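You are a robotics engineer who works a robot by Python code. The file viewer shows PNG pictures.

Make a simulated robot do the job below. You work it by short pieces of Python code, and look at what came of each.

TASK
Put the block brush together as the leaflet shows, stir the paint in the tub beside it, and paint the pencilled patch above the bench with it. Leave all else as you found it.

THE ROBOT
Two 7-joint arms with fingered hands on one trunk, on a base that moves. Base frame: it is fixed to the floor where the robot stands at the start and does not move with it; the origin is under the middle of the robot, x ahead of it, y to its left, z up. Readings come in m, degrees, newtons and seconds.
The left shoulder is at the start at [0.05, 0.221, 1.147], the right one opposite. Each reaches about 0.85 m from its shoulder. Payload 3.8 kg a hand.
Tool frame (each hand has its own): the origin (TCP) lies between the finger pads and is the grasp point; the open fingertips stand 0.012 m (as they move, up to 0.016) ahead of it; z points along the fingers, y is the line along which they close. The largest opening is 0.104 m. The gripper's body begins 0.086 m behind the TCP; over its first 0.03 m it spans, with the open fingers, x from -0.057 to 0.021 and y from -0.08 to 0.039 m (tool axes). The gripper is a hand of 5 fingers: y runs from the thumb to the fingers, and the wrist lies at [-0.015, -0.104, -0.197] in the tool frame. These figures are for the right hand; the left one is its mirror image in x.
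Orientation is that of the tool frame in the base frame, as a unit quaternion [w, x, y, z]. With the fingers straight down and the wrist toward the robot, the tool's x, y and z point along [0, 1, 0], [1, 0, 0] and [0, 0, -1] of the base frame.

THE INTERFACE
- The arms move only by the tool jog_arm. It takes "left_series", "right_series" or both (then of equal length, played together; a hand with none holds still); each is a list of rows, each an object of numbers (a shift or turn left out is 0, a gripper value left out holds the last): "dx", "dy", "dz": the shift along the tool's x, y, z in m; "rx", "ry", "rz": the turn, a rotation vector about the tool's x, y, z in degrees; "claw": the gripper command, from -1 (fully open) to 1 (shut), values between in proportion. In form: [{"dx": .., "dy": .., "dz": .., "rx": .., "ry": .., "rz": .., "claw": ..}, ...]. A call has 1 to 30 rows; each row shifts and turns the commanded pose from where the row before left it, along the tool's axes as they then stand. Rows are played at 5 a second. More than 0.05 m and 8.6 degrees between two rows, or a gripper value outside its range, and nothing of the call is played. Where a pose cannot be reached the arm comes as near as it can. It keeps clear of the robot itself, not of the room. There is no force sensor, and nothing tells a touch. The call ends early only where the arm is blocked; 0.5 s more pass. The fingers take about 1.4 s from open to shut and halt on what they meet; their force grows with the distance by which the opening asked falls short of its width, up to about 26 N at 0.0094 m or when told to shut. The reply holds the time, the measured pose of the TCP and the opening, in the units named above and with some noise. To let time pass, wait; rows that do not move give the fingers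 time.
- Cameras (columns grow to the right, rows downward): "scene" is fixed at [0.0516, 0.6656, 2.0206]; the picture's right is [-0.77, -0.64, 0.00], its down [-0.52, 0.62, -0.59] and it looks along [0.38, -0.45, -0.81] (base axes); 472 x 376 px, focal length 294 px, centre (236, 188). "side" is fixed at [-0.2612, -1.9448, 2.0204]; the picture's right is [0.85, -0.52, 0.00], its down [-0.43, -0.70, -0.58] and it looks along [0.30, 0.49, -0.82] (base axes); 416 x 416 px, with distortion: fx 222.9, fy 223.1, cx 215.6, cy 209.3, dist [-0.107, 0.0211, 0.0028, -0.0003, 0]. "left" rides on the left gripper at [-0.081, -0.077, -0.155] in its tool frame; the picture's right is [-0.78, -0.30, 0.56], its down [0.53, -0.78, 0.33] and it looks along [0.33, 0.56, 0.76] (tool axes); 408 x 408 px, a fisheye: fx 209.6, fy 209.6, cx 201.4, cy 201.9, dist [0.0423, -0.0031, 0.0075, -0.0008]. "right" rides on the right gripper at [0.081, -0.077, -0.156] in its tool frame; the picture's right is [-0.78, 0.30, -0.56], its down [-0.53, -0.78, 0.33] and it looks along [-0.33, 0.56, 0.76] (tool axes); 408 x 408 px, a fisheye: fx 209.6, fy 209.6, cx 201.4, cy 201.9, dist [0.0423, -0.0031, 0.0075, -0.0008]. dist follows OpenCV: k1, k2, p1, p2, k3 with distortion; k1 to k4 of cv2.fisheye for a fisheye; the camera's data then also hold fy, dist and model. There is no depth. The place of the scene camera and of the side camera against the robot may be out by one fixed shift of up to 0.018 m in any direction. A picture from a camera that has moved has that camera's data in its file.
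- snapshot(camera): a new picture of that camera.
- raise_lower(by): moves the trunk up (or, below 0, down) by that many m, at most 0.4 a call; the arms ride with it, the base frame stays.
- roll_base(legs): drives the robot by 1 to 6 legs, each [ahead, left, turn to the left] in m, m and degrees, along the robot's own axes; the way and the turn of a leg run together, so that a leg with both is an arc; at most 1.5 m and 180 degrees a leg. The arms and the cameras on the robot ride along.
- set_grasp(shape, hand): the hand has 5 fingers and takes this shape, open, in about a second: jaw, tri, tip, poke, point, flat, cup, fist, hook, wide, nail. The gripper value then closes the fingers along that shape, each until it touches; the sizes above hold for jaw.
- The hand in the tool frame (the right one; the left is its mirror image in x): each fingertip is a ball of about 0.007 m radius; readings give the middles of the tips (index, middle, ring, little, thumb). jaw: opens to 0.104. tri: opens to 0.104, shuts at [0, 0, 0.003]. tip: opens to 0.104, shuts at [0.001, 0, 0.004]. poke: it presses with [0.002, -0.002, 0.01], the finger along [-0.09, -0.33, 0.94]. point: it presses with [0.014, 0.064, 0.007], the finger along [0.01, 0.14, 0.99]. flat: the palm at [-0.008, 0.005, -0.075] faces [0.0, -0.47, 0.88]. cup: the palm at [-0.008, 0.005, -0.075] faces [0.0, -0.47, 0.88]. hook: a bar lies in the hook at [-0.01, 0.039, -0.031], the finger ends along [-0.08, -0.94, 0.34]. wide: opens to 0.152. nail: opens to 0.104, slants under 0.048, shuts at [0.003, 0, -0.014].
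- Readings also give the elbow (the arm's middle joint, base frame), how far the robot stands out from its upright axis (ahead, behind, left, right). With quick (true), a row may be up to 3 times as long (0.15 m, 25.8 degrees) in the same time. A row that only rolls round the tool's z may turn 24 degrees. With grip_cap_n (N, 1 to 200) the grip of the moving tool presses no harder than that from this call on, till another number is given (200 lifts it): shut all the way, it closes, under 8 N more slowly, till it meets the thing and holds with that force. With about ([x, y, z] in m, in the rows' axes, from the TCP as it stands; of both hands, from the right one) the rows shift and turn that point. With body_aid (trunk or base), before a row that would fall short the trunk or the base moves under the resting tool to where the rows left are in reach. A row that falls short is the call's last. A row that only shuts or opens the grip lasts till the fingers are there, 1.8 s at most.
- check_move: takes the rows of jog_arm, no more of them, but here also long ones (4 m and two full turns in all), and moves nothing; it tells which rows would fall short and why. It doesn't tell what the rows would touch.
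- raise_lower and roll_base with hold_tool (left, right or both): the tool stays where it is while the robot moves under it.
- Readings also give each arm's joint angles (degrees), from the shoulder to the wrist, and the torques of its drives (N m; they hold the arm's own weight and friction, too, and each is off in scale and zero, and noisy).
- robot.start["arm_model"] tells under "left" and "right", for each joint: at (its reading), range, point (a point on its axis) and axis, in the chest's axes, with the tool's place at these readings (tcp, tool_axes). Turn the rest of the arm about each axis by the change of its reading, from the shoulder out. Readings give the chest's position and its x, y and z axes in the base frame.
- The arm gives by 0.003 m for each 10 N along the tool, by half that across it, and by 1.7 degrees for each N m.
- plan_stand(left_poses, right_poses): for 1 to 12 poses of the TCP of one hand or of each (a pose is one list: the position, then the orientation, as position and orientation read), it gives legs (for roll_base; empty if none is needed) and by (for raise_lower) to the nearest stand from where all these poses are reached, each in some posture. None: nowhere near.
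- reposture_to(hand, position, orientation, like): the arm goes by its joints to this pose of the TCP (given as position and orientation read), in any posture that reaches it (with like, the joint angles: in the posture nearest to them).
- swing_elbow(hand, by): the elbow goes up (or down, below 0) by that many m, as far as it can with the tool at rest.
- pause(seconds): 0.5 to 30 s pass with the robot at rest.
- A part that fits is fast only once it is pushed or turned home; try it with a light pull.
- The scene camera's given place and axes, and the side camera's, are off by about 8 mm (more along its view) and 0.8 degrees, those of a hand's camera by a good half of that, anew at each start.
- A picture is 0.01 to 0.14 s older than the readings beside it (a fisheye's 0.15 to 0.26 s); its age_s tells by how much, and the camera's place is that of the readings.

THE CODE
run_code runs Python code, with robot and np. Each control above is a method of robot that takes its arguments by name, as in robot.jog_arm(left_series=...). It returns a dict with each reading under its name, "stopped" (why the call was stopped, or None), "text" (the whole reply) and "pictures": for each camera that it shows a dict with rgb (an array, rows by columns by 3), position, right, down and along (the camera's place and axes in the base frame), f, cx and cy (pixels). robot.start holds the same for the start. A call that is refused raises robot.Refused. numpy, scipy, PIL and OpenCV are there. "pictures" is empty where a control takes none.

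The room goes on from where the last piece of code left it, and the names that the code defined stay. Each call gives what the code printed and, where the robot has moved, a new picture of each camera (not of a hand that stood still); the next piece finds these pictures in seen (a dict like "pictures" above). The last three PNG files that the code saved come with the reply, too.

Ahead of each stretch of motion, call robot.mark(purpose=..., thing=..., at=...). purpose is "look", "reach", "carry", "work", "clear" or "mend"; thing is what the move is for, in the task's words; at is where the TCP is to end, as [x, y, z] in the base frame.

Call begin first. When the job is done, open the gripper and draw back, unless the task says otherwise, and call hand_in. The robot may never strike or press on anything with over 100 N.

Request:
begin()

```text
The code runs in /workdir/runs/start0.
time_s: 0.0
left_position: [0.3561, 0.4414, 1.1175]
left_orientation: [0.0, 0.707, 0.707, 0.001]
left_gripper_width: 0.1037
left_shape: jaw
left_fingertips: [[-0.0065, 0.0579, 0.0035], [0.0104, 0.0592, 0.0038], [0.0279, 0.0599, 0.0001], [0.0431, 0.0572, -0.0185], [-0.0002, -0.0588, 0.0021]]
left_joint angles: [7.6, 65.0, 51.8, 122.5, 79.0, -109.9, 12.8]
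left_joint torques: [5.61, 16.61, 3.62, 0.15, -0.21, 0.96, -0.04]
left_elbow: [0.0669, 0.4947, 1.0474]
right_position: [0.5125, 0.0528, 1.1638]
right_orientation: [0.001, 0.707, 0.707, -0.001]
right_gripper_width: 0.1037
right_shape: jaw
right_fingertips: [[0.0062, 0.0583, 0.0025], [-0.0111, 0.0593, 0.0034], [-0.0277, 0.0594, 0.0], [-0.0435, 0.0562, -0.0189], [0.0005, -0.0587, 0.0016]]
right_joint angles: [109.9, 10.8, -67.3, 87.0, -116.5, 104.6, -112.2]
right_joint torques: [18.03, 0.06, 6.92, 0.22, -0.66, -0.41, 0.02]
right_elbow: [0.3314, -0.2505, 1.219]
trunk travel left (down, up): [-0.225, 0.231]
robot x, y, heading: [0.0005, 0.0017, -0.1]
stands out: [0.589, 0.316, 0.562, 0.319]
chest position: [0.0103, 0.0007, 1.1509]
chest axes: [[0.99, 0.0, -0.1411], [0.0, 1.0, -0.0001], [0.1411, 0.0001, 0.99]]
at 0 s; pictures: scene, right, left, side
```

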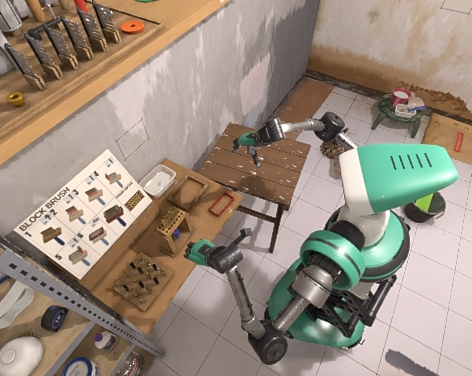

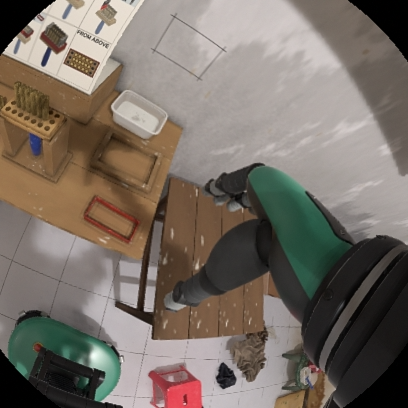

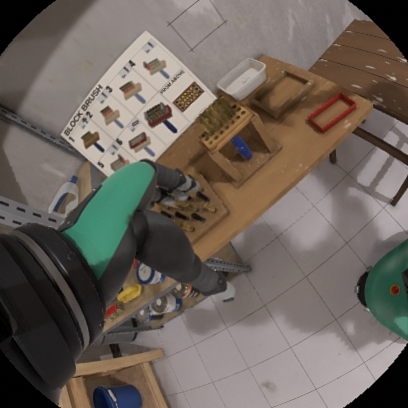

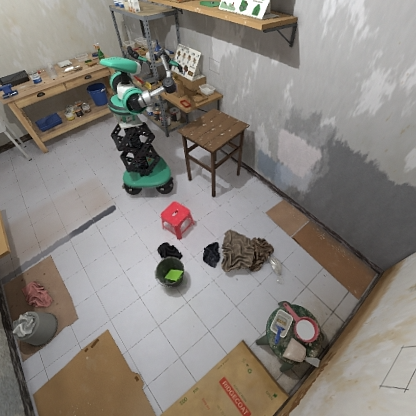

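```python
import numpy as np, cv2
from PIL import Image
S=robot.start
print(S.keys())
for k,p in S['pictures'].items():
    print(k,{a:(b if a!='rgb' else b.shape) for a,b in p.items()})
def crop(img,box,s,name):
    x0,y0,x1,y1=box
    im=Image.fromarray(img).crop(box).resize((int((x1-x0)*s),int((y1-y0)*s)),Image.BICUBIC); im.save(name)
P=S['pictures']
crop(P['scene']['rgb'],(0,110,250,330),5,'a.png')
crop(P['left']['rgb'],(50,10,380,260),4,'b.png')
crop(P['right']['rgb'],(0,0,240,270),4.5,'c.png')
print(S['arm_model'])
```

```text
dict_keys(['stopped', 'text', 'time_s', 'left_position', 'left_orientation', 'left_gripper_width', 'left_shape', 'left_fingertips', 'left_joint angles', 'left_joint torques', 'left_elbow', 'right_position', 'right_orientation', 'right_gripper_width', 'right_shape', 'right_fingertips', 'right_joint angles', 'right_joint torques', 'right_elbow', 'trunk travel left (down, up)', 'robot x, y, heading', 'stands out', 'chest position', 'chest axes', 'pictures', 'arm_model'])
scene {'position': array([0.0516, 0.6656, 2.0206]), 'right': array([-0.7675, -0.6411,  0.    ]), 'down': array([-0.5176,  0.6196, -0.5901]), 'along': array([ 0.3783, -0.4529, -0.8073]), 'f': 293.9, 'cx': 236.0, 'cy': 188.0, 'age_s': 0.107, 'rgb': (376, 472, 3)}
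right {'position': array([0.4356, 0.1347, 1.3186]), 'right': array([ 0.2962, -0.776 ,  0.5568]), 'down': array([-0.7765, -0.5351, -0.3327]), 'along': array([ 0.5561, -0.3338, -0.7611]), 'f': 209.6, 'cx': 201.4, 'cy': 201.9, 'fy': 209.6, 'dist': array([ 0.0423, -0.0031,  0.0075, -0.0008]), 'model': 'fisheye', 'age_s': 0.215, 'rgb': (408, 408, 3)}
left {'position': array([0.2795, 0.3606, 1.2741]), 'right': array([-0.2963, -0.7762, -0.5565]), 'down': array([-0.7773,  0.5346, -0.3318]), 'along': array([ 0.5551,  0.3343, -0.7617]), 'f': 209.6, 'cx': 201.4, 'cy': 201.9, 'fy': 209.6, 'dist': array([ 0.0423, -0.0031,  0.0075, -0.0008]), 'model': 'fisheye', 'age_s': 0.185, 'rgb': (408, 408, 3)}
side {'position': array([-0.2612, -1.9448,  2.0204]), 'right': array([ 0.852 , -0.5235,  0.    ]), 'down': array([-0.4272, -0.6952, -0.5781]), 'along': array([ 0.3026,  0.4925, -0.816 ]), 'f': 222.9, 'cx': 215.6, 'cy': 209.3, 'fy': 223.1, 'dist': array([-0.107 ,  0.0211,  0.0028, -0.0003,  0.    ]), 'model': 'radial', 'age_s': 0.059, 'rgb': (416, 416, 3)}
{'left': {'at': [7.65, 65.04, 51.81, 122.52, 78.95, -109.88, 12.77], 'range': [[-66.0, 170.0], [-23.0, 147.0], [-147.0, 147.0], [2.0, 144.0], [-164.0, 164.0], [-115.0, 115.0], [-172.0, 172.0]], 'point': [[0.0397, 0.1519, 0.0002], [0.0397, 0.2209, 0.0003], [0.0446, 0.3004, -0.0364], [0.0714, 0.4955, -0.0985], [0.1237, 0.5016, -0.003], [0.2144, 0.4552, 0.1954], [0.2533, 0.4552, 0.1566]], 'axis': [[0.0, -1.0, -0.0001], [0.9911, 0.0, 0.1333], [-0.0562, -0.9067, 0.4181], [0.8536, -0.2609, -0.4509], [-0.4064, 0.2079, -0.8897], [-0.1562, -0.9753, -0.1565], [-0.7084, 0.0002, 0.7058]], 'slides': [False, False, False, False, False, False, False], 'tcp': [0.3456, 0.4402, 0.0149], 'tool_axes': [[0.0003, 1.0, -0.0001], [0.99, -0.0003, 0.141], [0.141,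 -0.0001, -0.99]]}, 'right': {'at': [109.88, 10.77, -67.35, 87.01, -116.52, 104.65, -112.22], 'range': [[-66.0, 170.0], [-23.0, 147.0], [-147.0, 147.0], [2.0, 144.0], [-164.0, 164.0], [-115.0, 115.0], [-172.0, 172.0]], 'point': [[0.0397, -0.1522, 0.0002], [0.0397, -0.2213, 0.0002], [0.1206, -0.2376, 0.0295], [0.3104, -0.249, 0.1102], [0.3459, -0.1619, 0.1654], [0.3636, 0.0378, 0.263], [0.4025, 0.0378, 0.2242]], 'axis': [[0.0, -1.0, -0.0001], [0.3402, 0.0001, -0.9404], [0.9238, -0.1868, 0.3342], [-0.3816, -0.3785, 0.8433], [0.0791, 0.8956, 0.4378], [-0.6537, 0.3782, -0.6555], [0.7081, 0.0002, -0.7061]], 'slides': [False, False, False, False, False, False, False], 'tcp': [0.4947, 0.0529, 0.0824], 'tool_axes': [[-0.0002, 1.0, 0.0002], [0.9901, 0.0001, 0.1406], [0.1406, 0.0002, -0.9901]]}}
at 0 s; pictures: a.png, b.png, c.png
```

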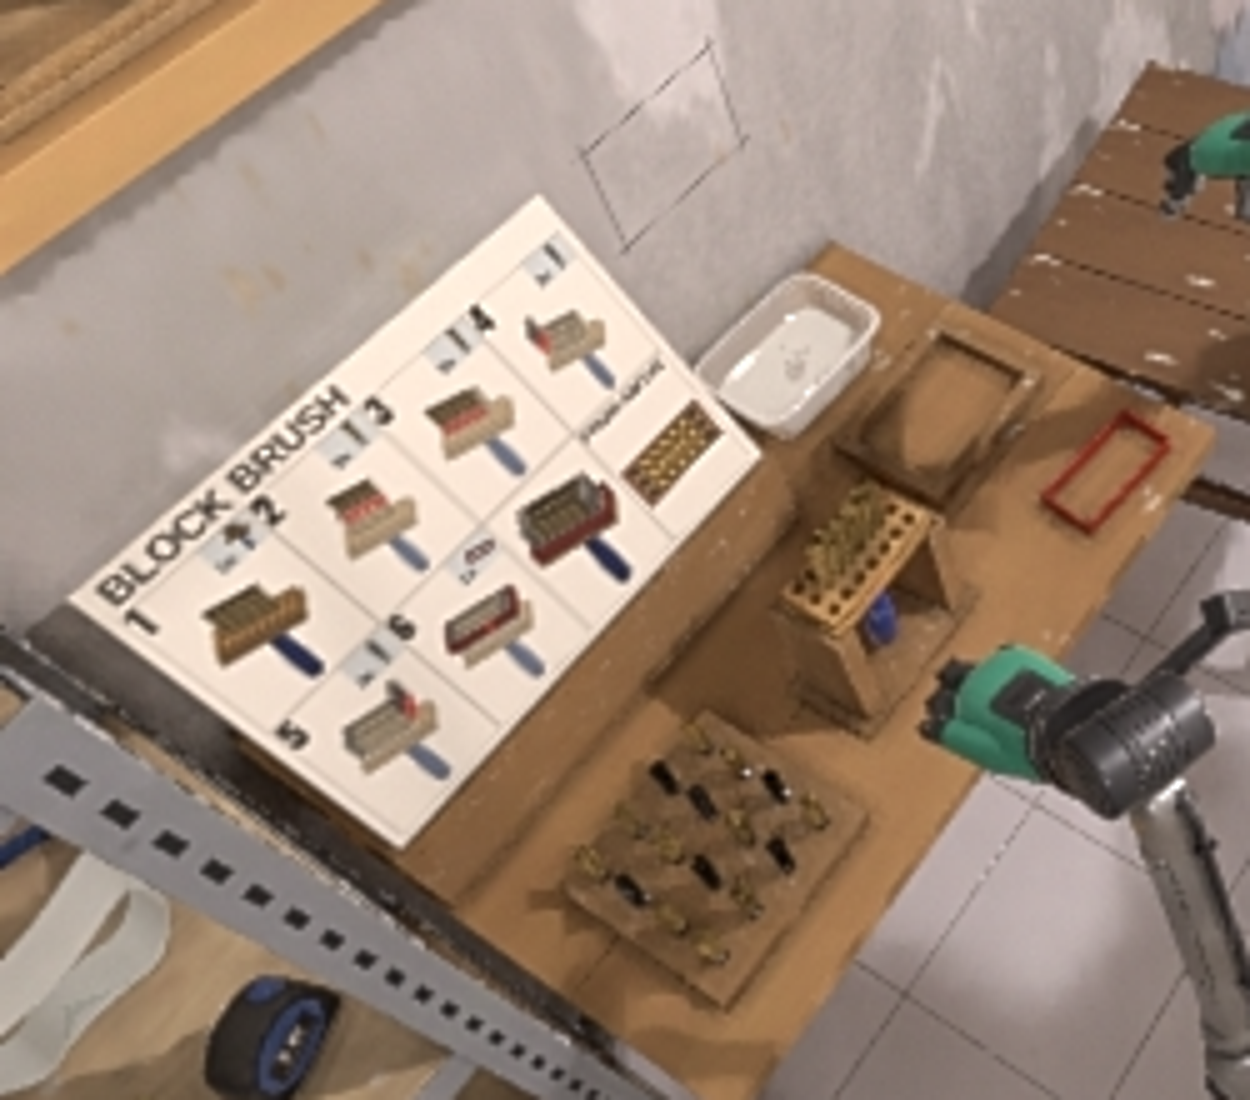

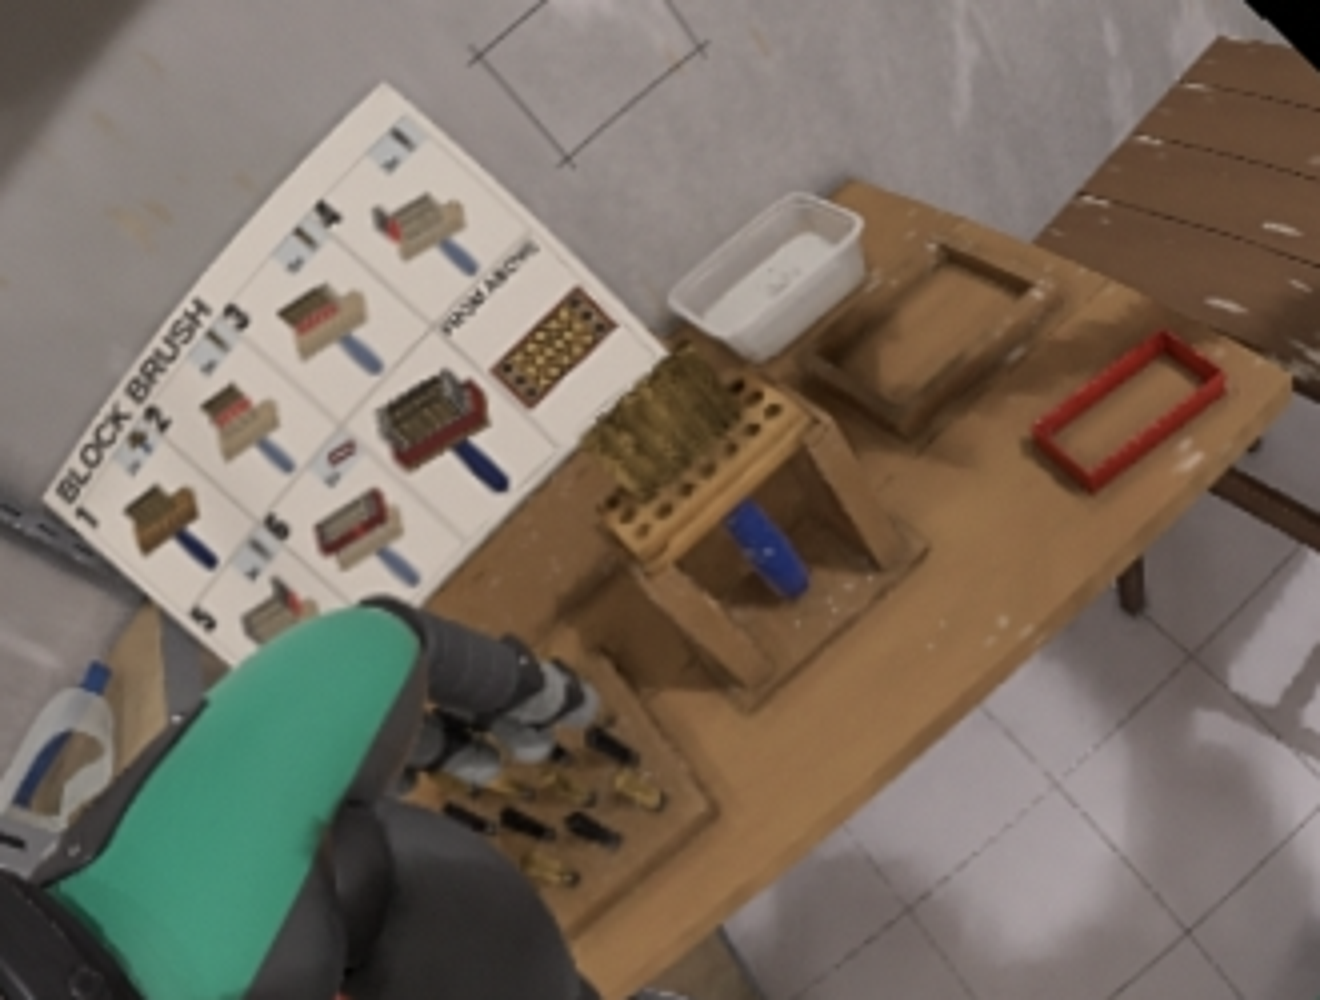

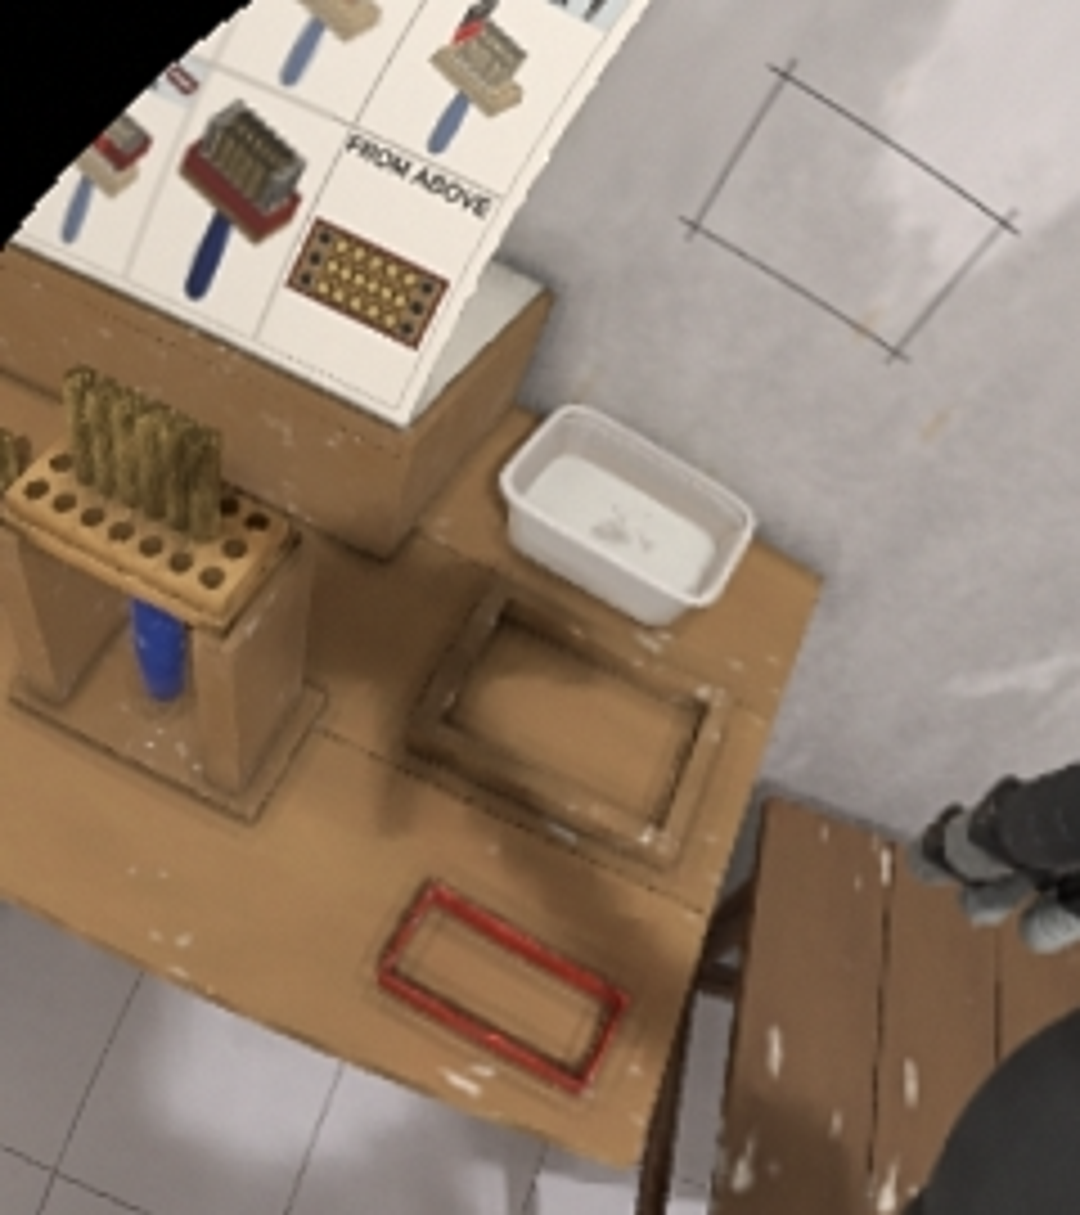

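```python
from scipy.spatial.transform import Rotation as Rot
def snap(cam,n=1):
    ims=[]
    for i in range(n):
        r=robot.snapshot(camera=cam); p=dict(r['pictures'][cam]); ims.append(p['rgb'].astype(np.float32))
    p['rgb']=np.clip(np.mean(ims,0)+0.5,0,255).astype(np.uint8)
    p['fl']=np.mean(ims,0); p['name']=cam
    return p
def camR(p): return np.stack([p['right'],p['down'],p['along']],1)
def proj(p,X):
    X=np.asarray(X,float); sh=X.shape[:-1]; X=X.reshape(-1,3)
    c=(X-p['position'])@camR(p)
    m=p.get('model')
    if m=='fisheye':
        r=np.hypot(c[:,0],c[:,1])+1e-12; th=np.arctan2(r,c[:,2]); k=p['dist']
        td=th*(1+k[0]*th**2+k[1]*th**4+k[2]*th**6+k[3]*th**8)
        u=p['cx']+p['f']*td*c[:,0]/r; v=p['cy']+p['fy']*td*c[:,1]/r
    elif m=='radial':
        x=c[:,0]/c[:,2]; y=c[:,1]/c[:,2]; k1,k2,p1,p2,k3=p['dist']; r2=x*x+y*y
        d=1+k1*r2+k2*r2**2+k3*r2**3
        u=p['cx']+p['f']*(x*d+2*p1*x*y+p2*(r2+2*x*x)); v=p['cy']+p['fy']*(y*d+p1*(r2+2*y*y)+2*p2*x*y)
    else:
        u=p['cx']+p['f']*c[:,0]/c[:,2]; v=p['cy']+p['f']*c[:,1]/c[:,2]
    return np.stack([u,v],1).reshape(sh+(2,))
def ray(p,uv):
    u,v=uv; m=p.get('model')
    if m=='fisheye':
        x=(u-p['cx'])/p['f']; y=(v-p['cy'])/p['fy']; td=np.hypot(x,y)+1e-12; th=td; k=p['dist']
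        for i in range(30): th=td/(1+k[0]*th**2+k[1]*th**4+k[2]*th**6+k[3]*th**8)
        d=np.array([np.sin(th)*x/td,np.sin(th)*y/td,np.cos(th)])
    elif m=='radial':
        K=np.array([[p['f'],0,p['cx']],[0,p['fy'],p['cy']],[0,0,1]])
        q=cv2.undistortPoints(np.array([[[u,v]]],float),K,np.array(p['dist']))[0,0]; d=np.array([q[0],q[1],1])
    else: d=np.array([(u-p['cx'])/p['f'],(v-p['cy'])/p['f'],1])
    d=camR(p)@d; return d/np.linalg.norm(d)
def tri(*obs):
    A=np.zeros((3,3)); b=np.zeros(3)
    for p,uv in obs:
        d=ray(p,uv); M=np.eye(3)-np.outer(d,d); A+=M; b+=M@p['position']
    X=np.linalg.solve(A,b)
    return X,[np.round(proj(p,X)-np.array(uv),1) for p,uv in obs]
def onz(p,uv,z):
    d=ray(p,uv); return p['position']+d*(z-p['position'][2])/d[2]
def onplane(p,uv,P0,n):
    d=ray(p,uv); return p['position']+d*((np.asarray(P0)-p['position'])@n)/(d@n)
def ortho(p,O,ex,ey,w,h,res):
    # O: top-left corner, ex: direction of columns, ey: direction of rows
    i,j=np.meshgrid(np.arange(int(w/res)),np.arange(int(h/res)))
    X=np.asarray(O)+i[...,None]*res*np.asarray(ex)+j[...,None]*res*np.asarray(ey)
    uv=proj(p,X).astype(np.float32)
    return cv2.remap(p['rgb'],uv[...,0],uv[...,1],cv2.INTER_CUBIC)
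def save(im,n): Image.fromarray(im).save(n)
np.set_printoptions(precision=4,suppress=True,linewidth=160)
A={c:snap(c,12) for c in ['scene','left','right','side']}
def cp(x,y,box,s): return (box[0]+(x+0.5)/s-0.5, box[1]+(y+0.5)/s-0.5)
sc=lambda x,y:cp(x,y,(0,110),5); lf=lambda x,y:cp(x,y,(50,10),4); rt=lambda x,y:cp(x,y,(0,0),4.5)
s,l,r=A['scene'],A['left'],A['right']
pts={'leaf TL':[(s,sc(70,600)),(l,lf(42,497))],
'leaf TR':[(s,sc(539,194)),(l,lf(384,81))],
'leaf BR':[(s,sc(762,455)),(l,lf(668,353)),(r,rt(405,427))],
'patch BL':[(s,sc(625,247)),(l,lf(567,160)),(r,rt(693,227))],
'patch BR':[(s,sc(744,141)),(l,lf(702,48)),(r,rt(897,352))],
'patch TL':[(s,sc(584,156)),(l,lf(476,57)),(r,rt(785,75))],
'patch TR':[(s,sc(709,45)),(r,rt(1008,224))],
'bench back R':[(s,sc(833,243)),(l,lf(850,181)),(r,rt(822,577))],
'bench front R':[(s,sc(1215,430)),(l,lf(1293,373)),(r,rt(636,1166))],
'band FL':[(s,sc(1090,528)),(l,lf(1091,480)),(r,rt(381,968))],
'band BL':[(s,sc(1043,493)),(l,lf(1034,430)),(r,rt(434,882))],
'band BR':[(s,sc(1125,413)),(l,lf(1165,335)),(r,rt(627,998))],
'band FR':[(s,sc(1168,440)),(l,lf(1226,377)),(r,rt(583,1084))],
'hole FR':[(s,sc(908,519)),(l,lf(772,410)),(r,rt(211,577))],
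'hole FL':[(s,sc(834,609)),(l,lf(643,533)),(r,rt(35,490))],
'handle end':[(l,lf(795,590)),(r,rt(165,692))],
'tray FR':[(s,sc(868,812)),(l,lf(716,806))],
}
for k,v in pts.items(): print(k,*tri(*v))
```

```text
leaf TL [0.8932 0.7806 1.1728] [array([-0.1,  0.4]), array([ 0. , -0.4])]
leaf TR [0.961  0.3729 1.174 ] [array([-0.7,  1. ]), array([ 0.6, -1.4])]
leaf BR [0.806  0.349  0.9241] [array([-0.1,  0.9]), array([ 1.5, -0.5]), array([ 0.5, -1.8])]
patch BL [1.0158 0.3074 1.0109] [array([-0.4,  1.6]), array([ 1. , -0.8]), array([ 1.4, -1.1])]
patch BR [1.0395 0.1496 1.0119] [array([-0.8,  1.5]), array([ 1.1, -0.9]), array([ 1.3, -0.6])]
patch TL [1.0151 0.3079 1.1295] [array([-0.8,  1.3]), array([ 1.4, -1. ]), array([ 0.9, -1. ])]
patch TR [1.0447 0.1466 1.1288] [array([-0.3,  1.1]), array([ 1.8, -0.1])]
bench back R [1.0375 0.0874 0.8127] [array([-0.7,  1.4]), array([ 1.3, -0.9]), array([ 0.9, -0.9])]
bench front R [0.5587 0.0129 0.8198] [array([-0.7,  0.8]), array([ 2.5, -0.7]), array([ 0.3, -1.3])]
band FL [0.573  0.1815 0.8346] [array([-0.8,  0.6]), array([ 1.5, -1.2]), array([-0.2,  0.2])]
band BL [0.6293 0.1833 0.8366] [array([-0.5,  1.1]), array([ 1.4, -1.6]), array([ 0.1, -0.5])]
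band BR [0.6353 0.0603 0.8309] [array([-0.7,  0.8]), array([ 1.8, -1. ]), array([ 0.3, -0.6])]
band FR [0.5788 0.06   0.8344] [array([-0.6,  1.1]), array([ 1.5, -1.3]), array([ 0.6, -0.5])]
hole FR [0.6306 0.3267 0.9729] [array([0. , 0.8]), array([ 1.3, -0.7]), array([ 0.4, -1.7])]
hole FL [0.6152 0.4219 0.9719] [array([0.2, 0.8]), array([ 0.9, -0.8]), array([ 0.4, -1.5])]
handle end [0.6399 0.379  0.8205] [array([1.5, 0.5]), array([-0.1, -1.8])]
tray FR [0.5339 0.4958 0.8264] [array([0., 0.]), array([-0. , -0.1])]
at 0 s; pictures: none, as the robot has not moved
```

```python
TL=np.array([0.8932,0.7806,1.1728]);TR=np.array([0.961,0.3729,1.174]);BR=np.array([0.806,0.349,0.9241])
ex=(TR-TL)/np.linalg.norm(TR-TL); ey=(BR-TR); H=np.linalg.norm(ey); ey/=H; W=np.linalg.norm(TR-TL)
print(W,H,ex,ey)
for p,n in ((s,'a.png'),(l,'b.png'),(r,'c.png')):
    save(ortho(p,TL-0.01*ex-0.01*ey,ex,ey,W+0.02,H+0.02,0.0003),n)
```

```text
0.4133008226461689 0.29503596390948666 [ 0.164  -0.9864  0.0029] [-0.5254 -0.081  -0.847 ]
at 0 s; pictures: a.png, b.png, c.png
```

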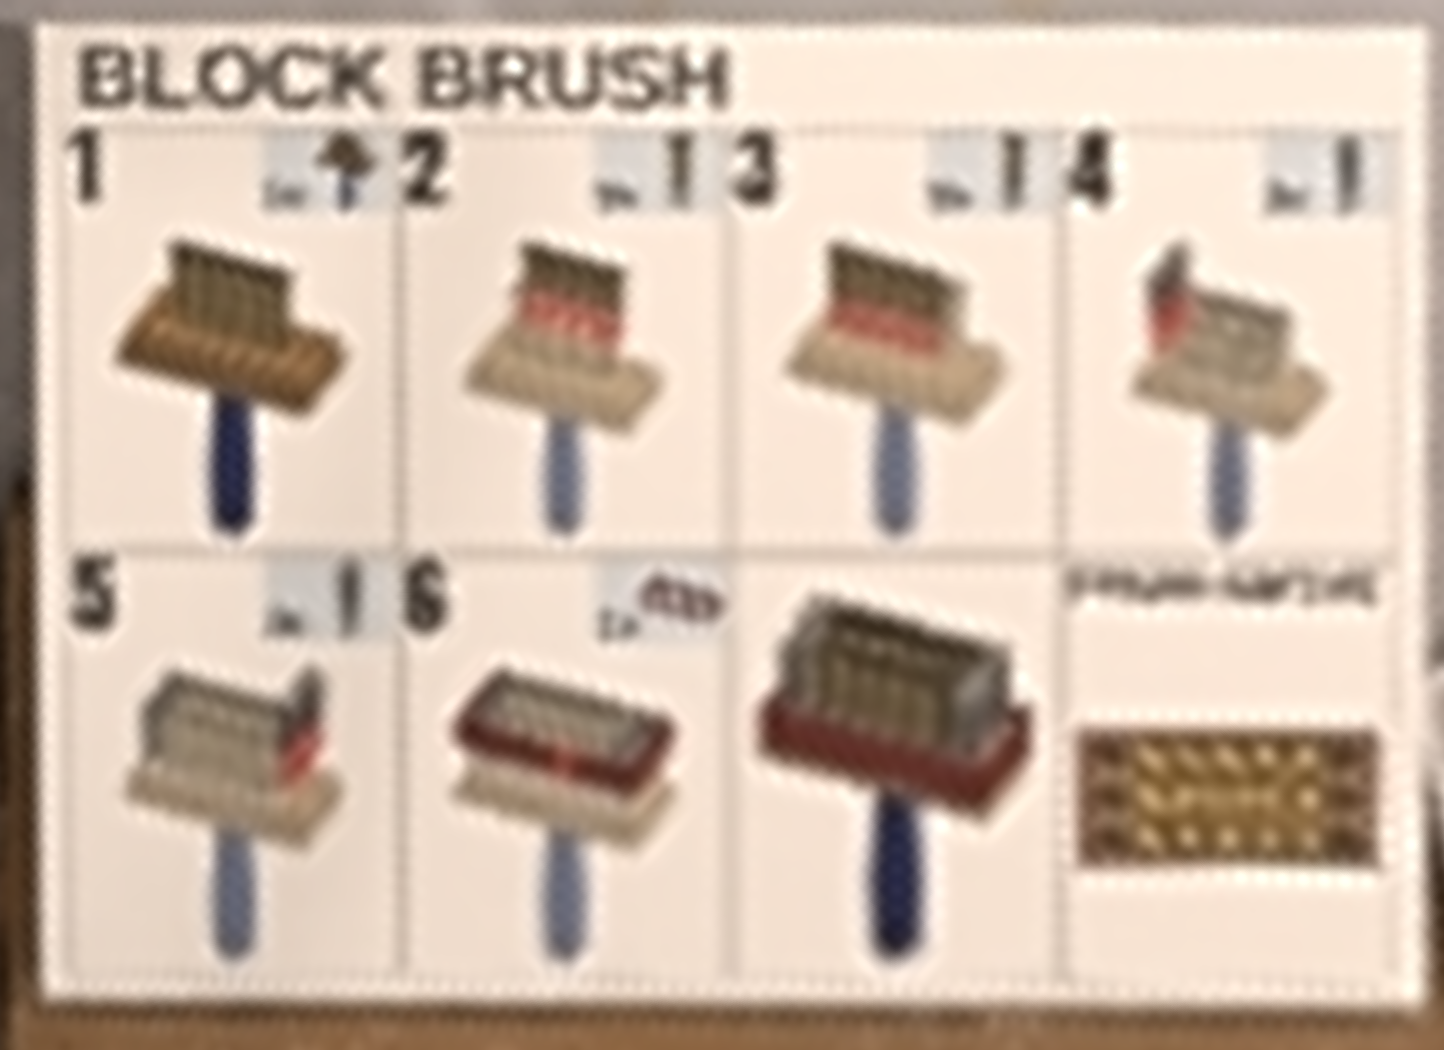

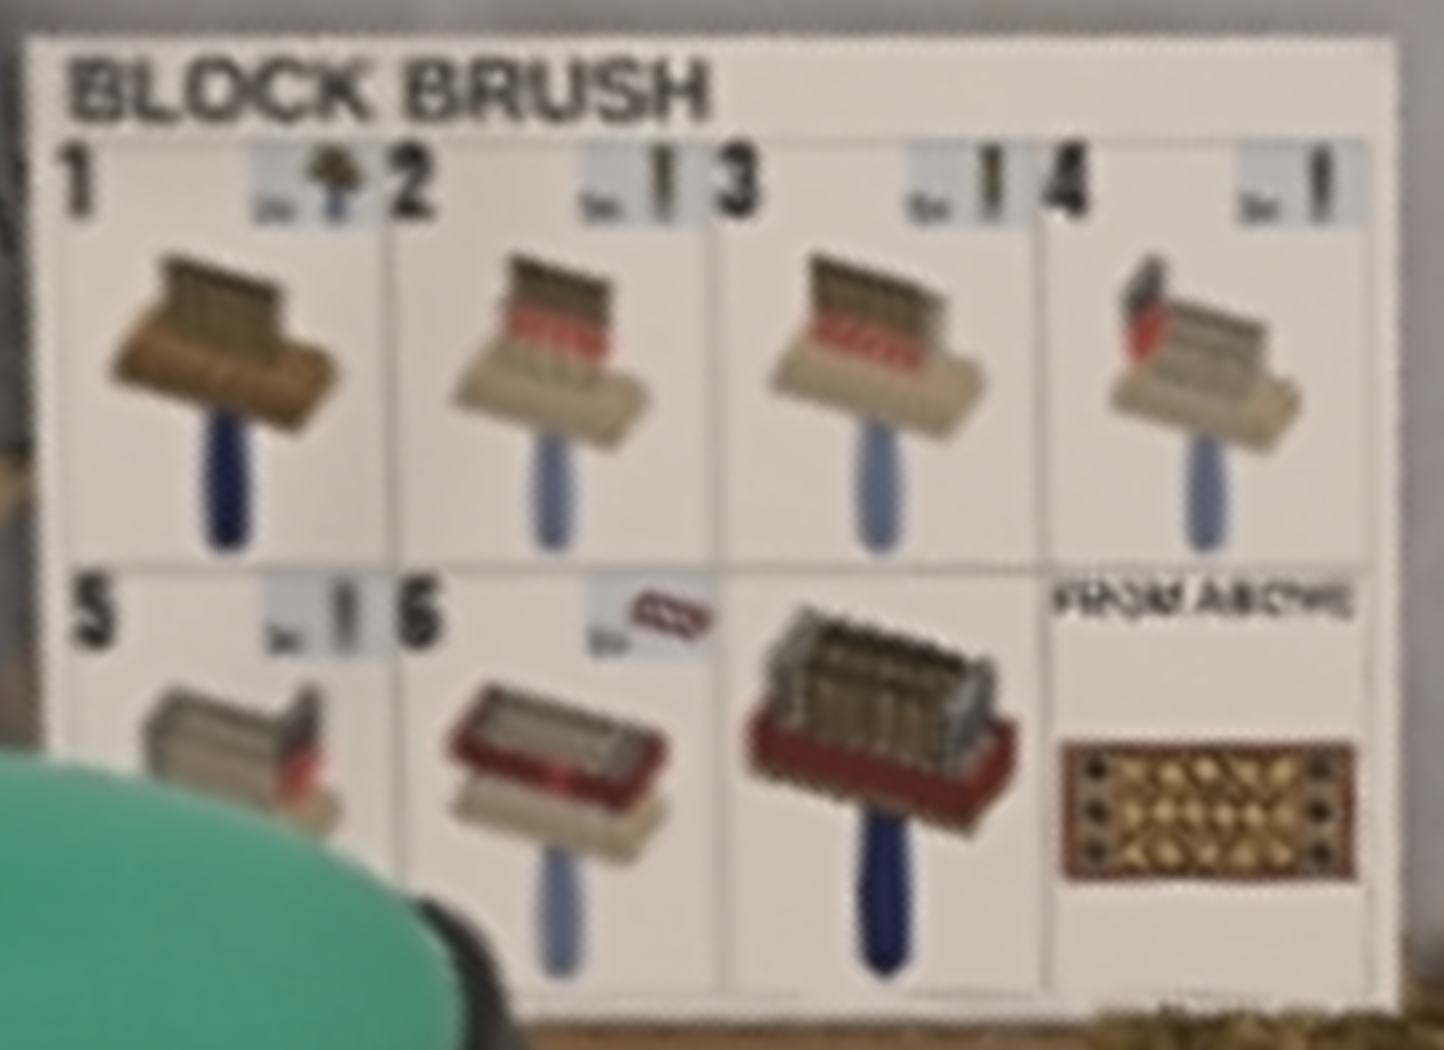

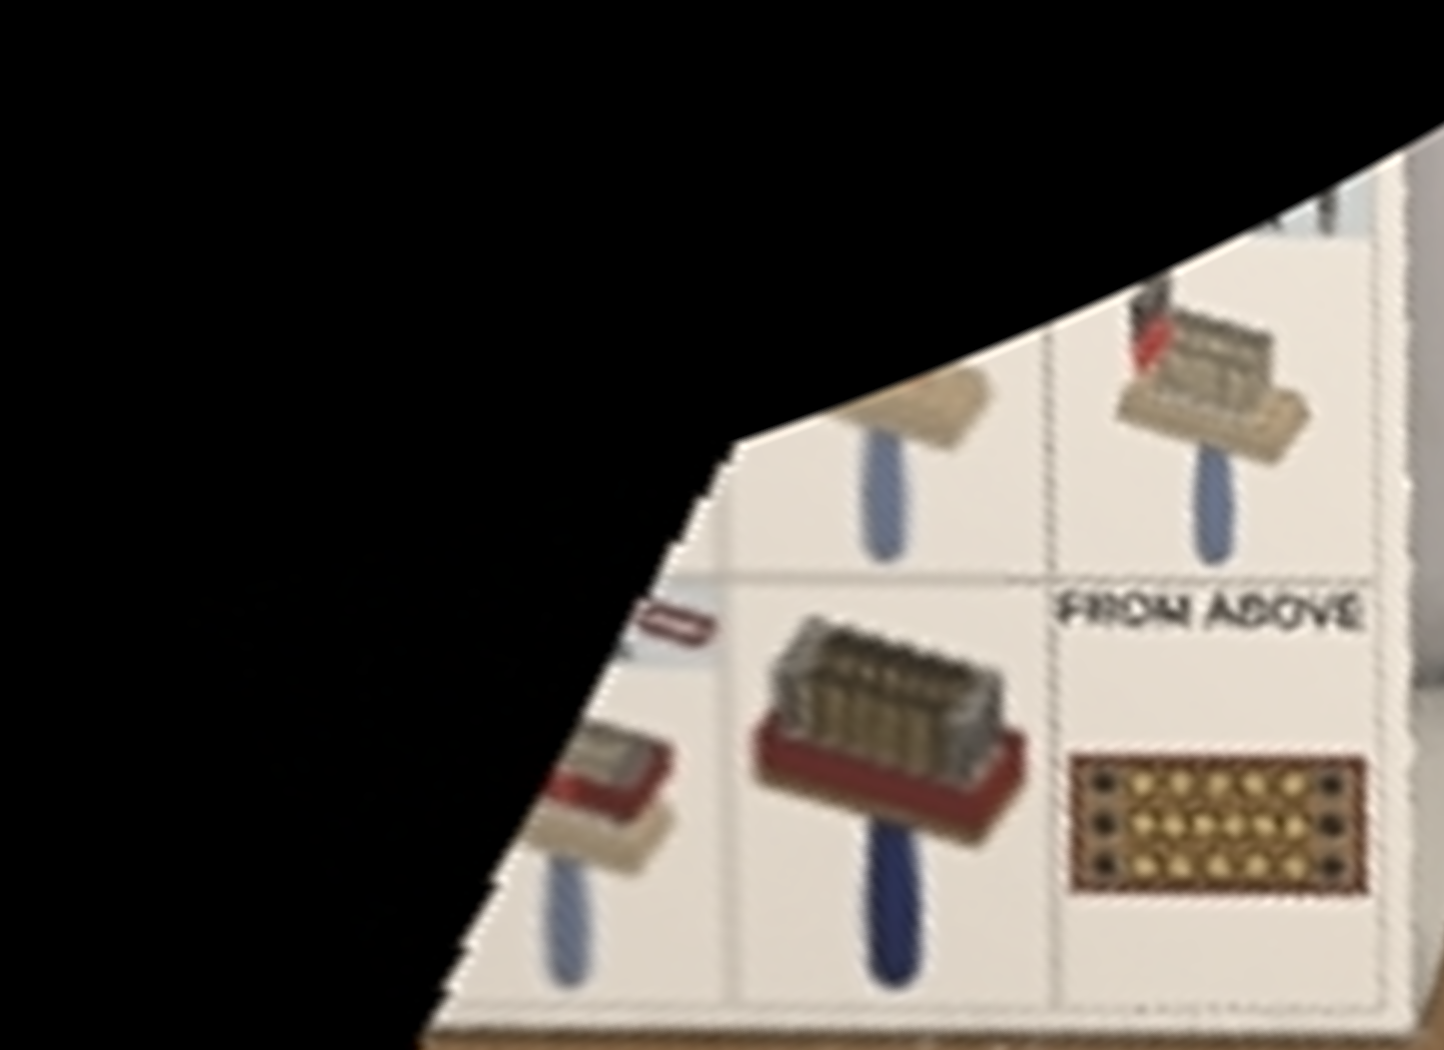

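```python
for p,n in ((s,'a.png'),(l,'b.png'),(r,'c.png')):
    save(ortho(p,[1.05,0.85,0.825],[0,-1,0],[-1,0,0],0.87,0.62,0.0006),n)
```

```text
at 0 s; pictures: a.png, b.png, c.png
```

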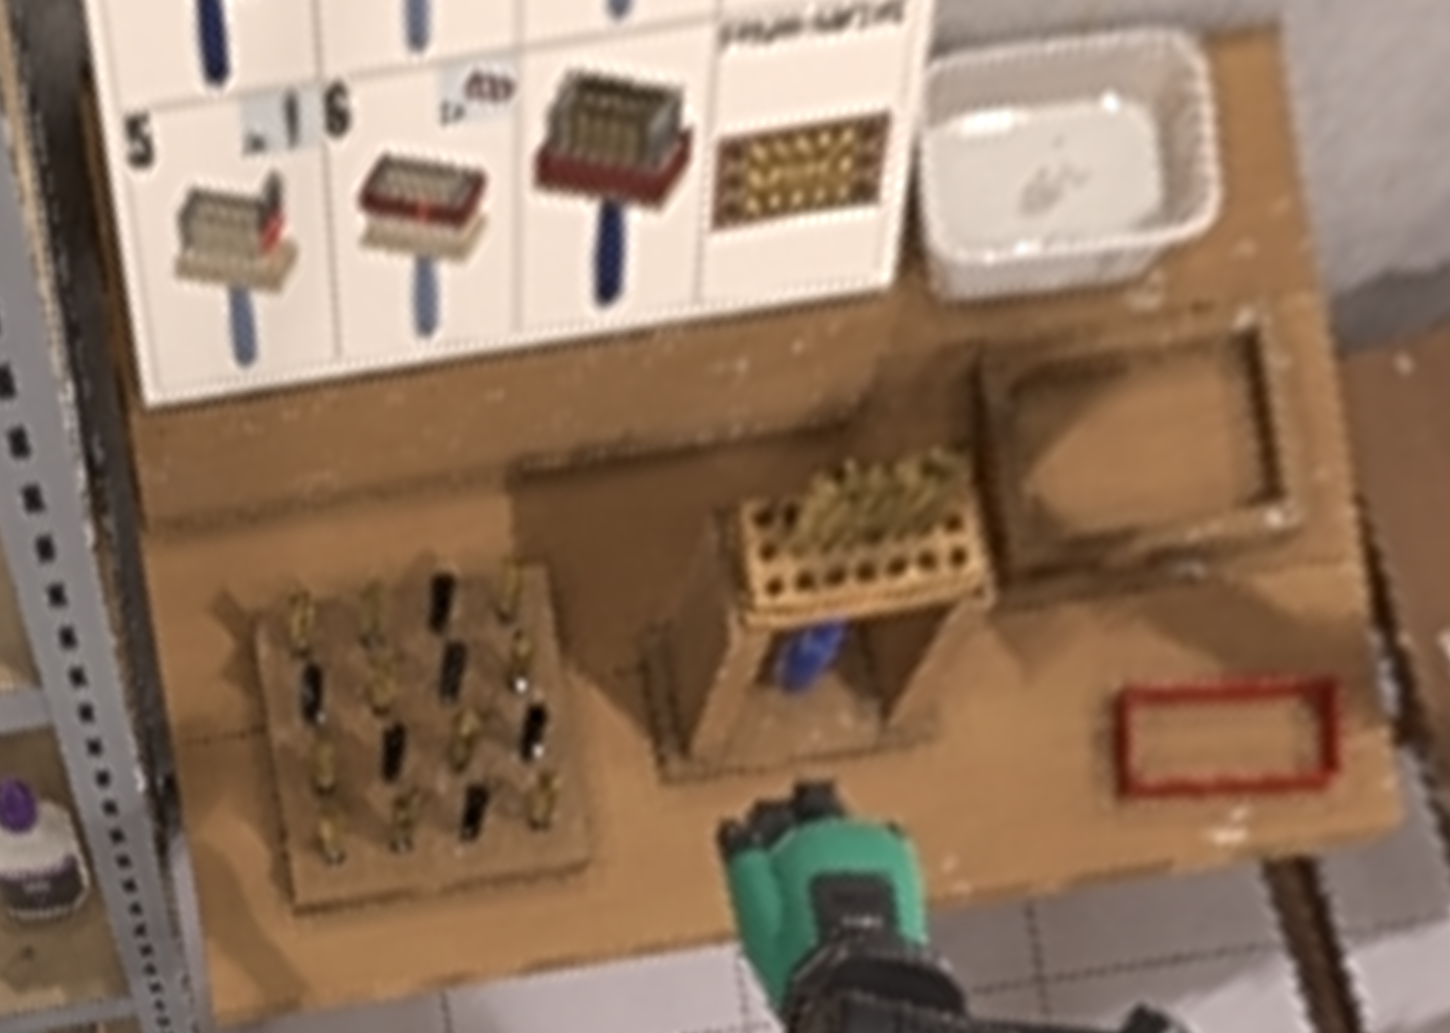

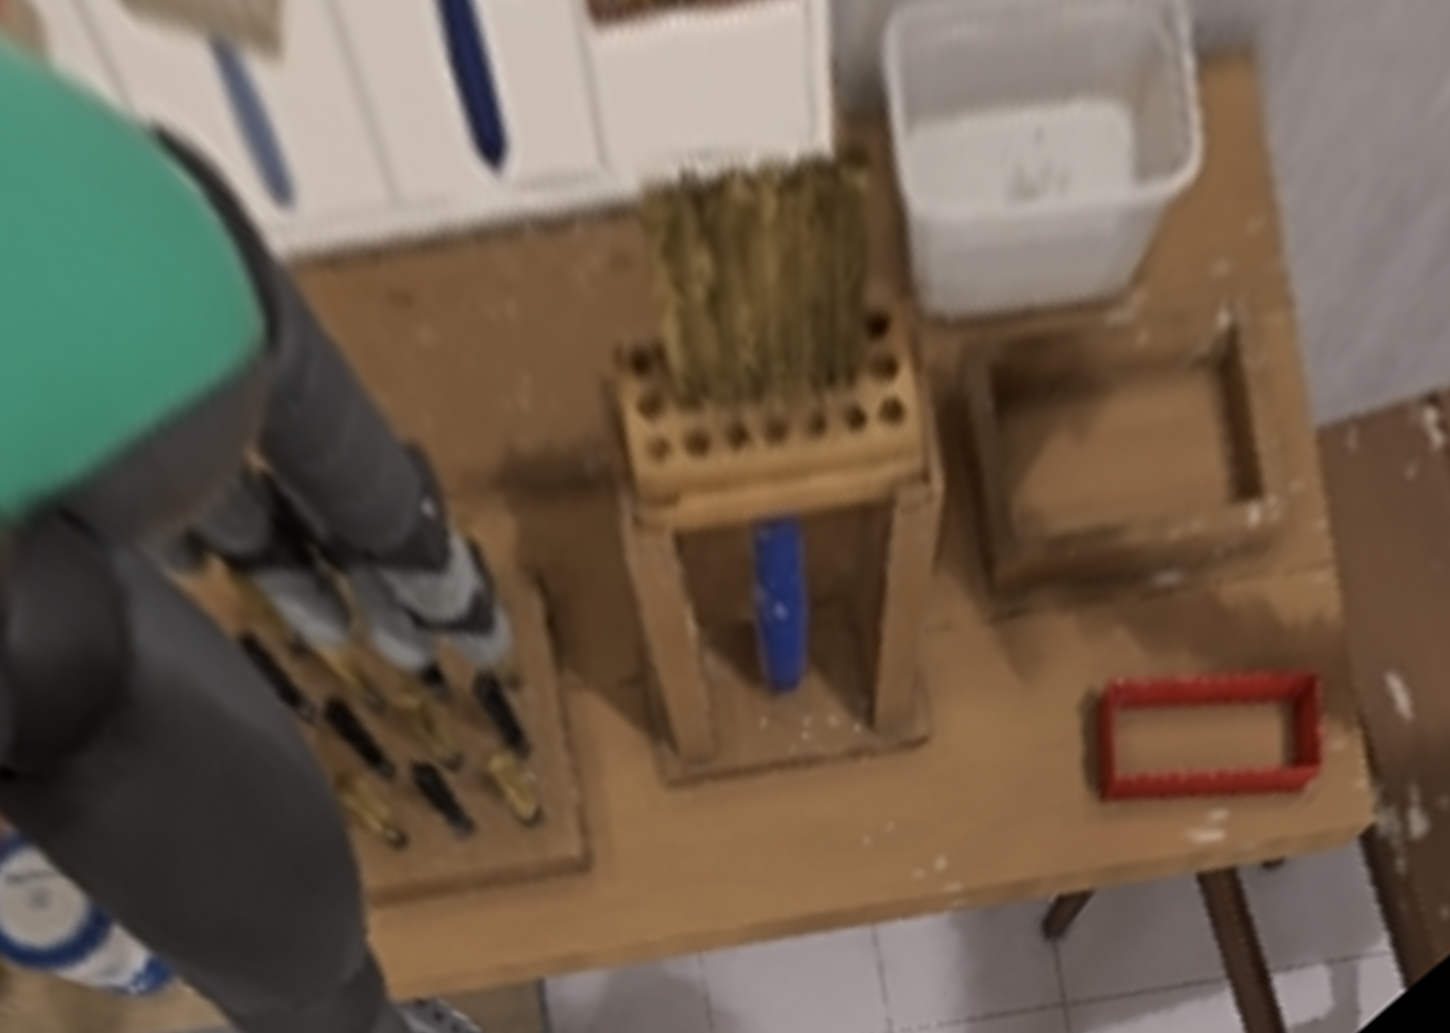

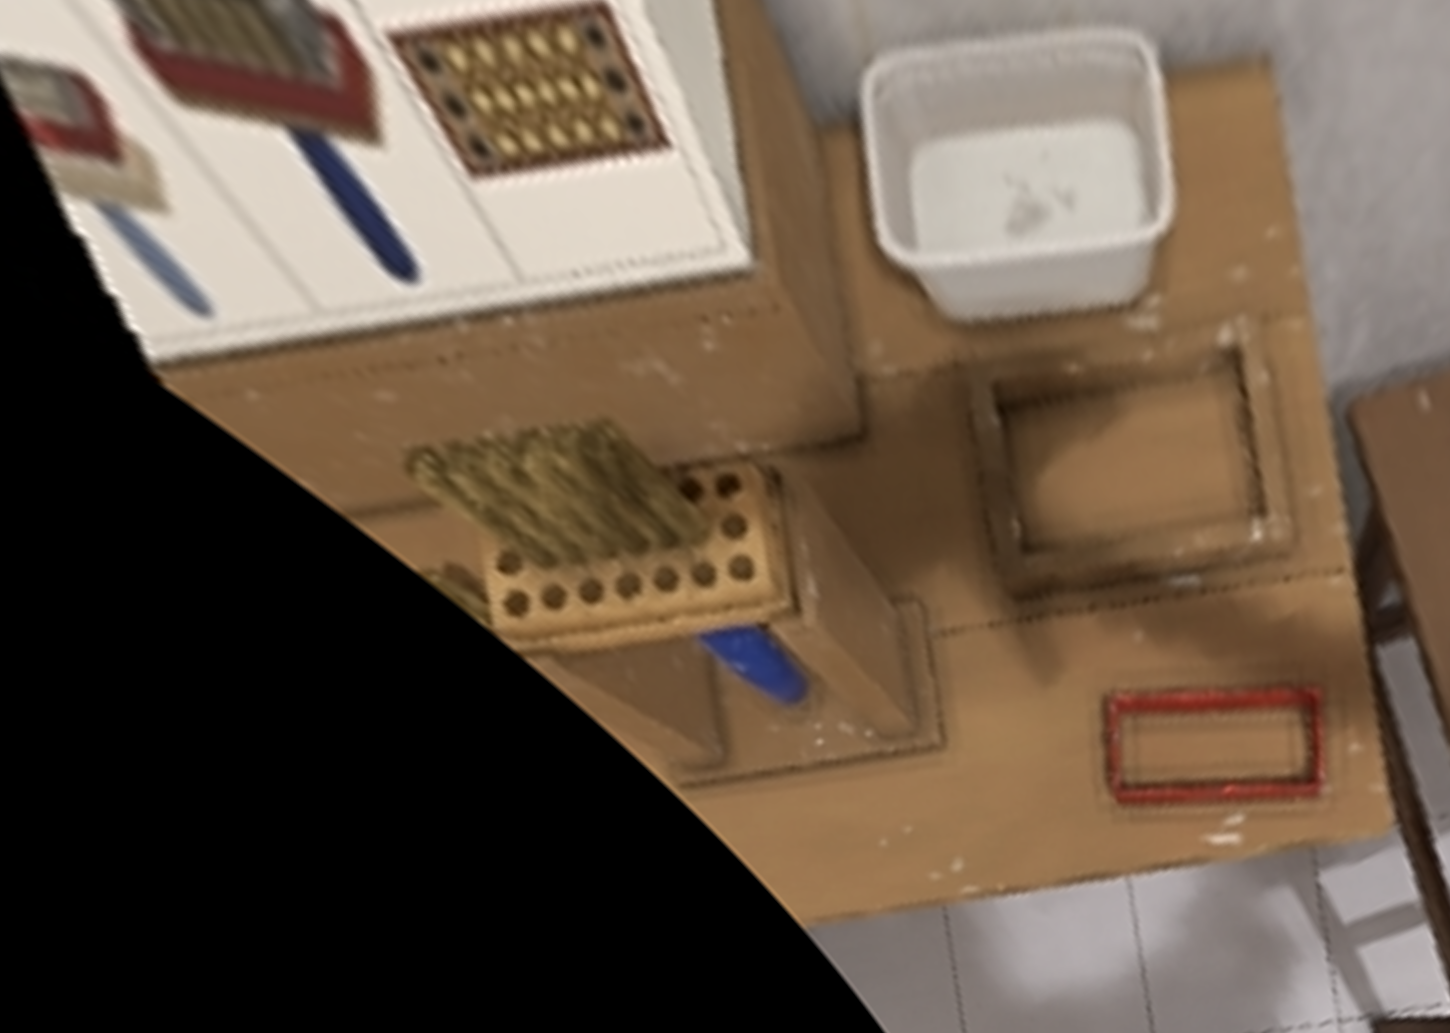

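```python
crop(A['side']['rgb'],(80,0,280,210),6,'a.png')
crop(A['scene']['rgb'],(0,100,472,376),3,'b.png')
crop(A['left']['rgb'],(0,0,408,408),3,'c.png')
a=A['scene']['fl']; b=snap('scene')['fl']; print(np.std(a-b))
a=A['left']['fl']; b=snap('left')['fl']; print(np.std(a-b))
print(robot.snapshot(camera='left')['text'])
```

```text
0.8716448
1.450606
taken
at 0 s; pictures: a.png, b.png, c.png
```

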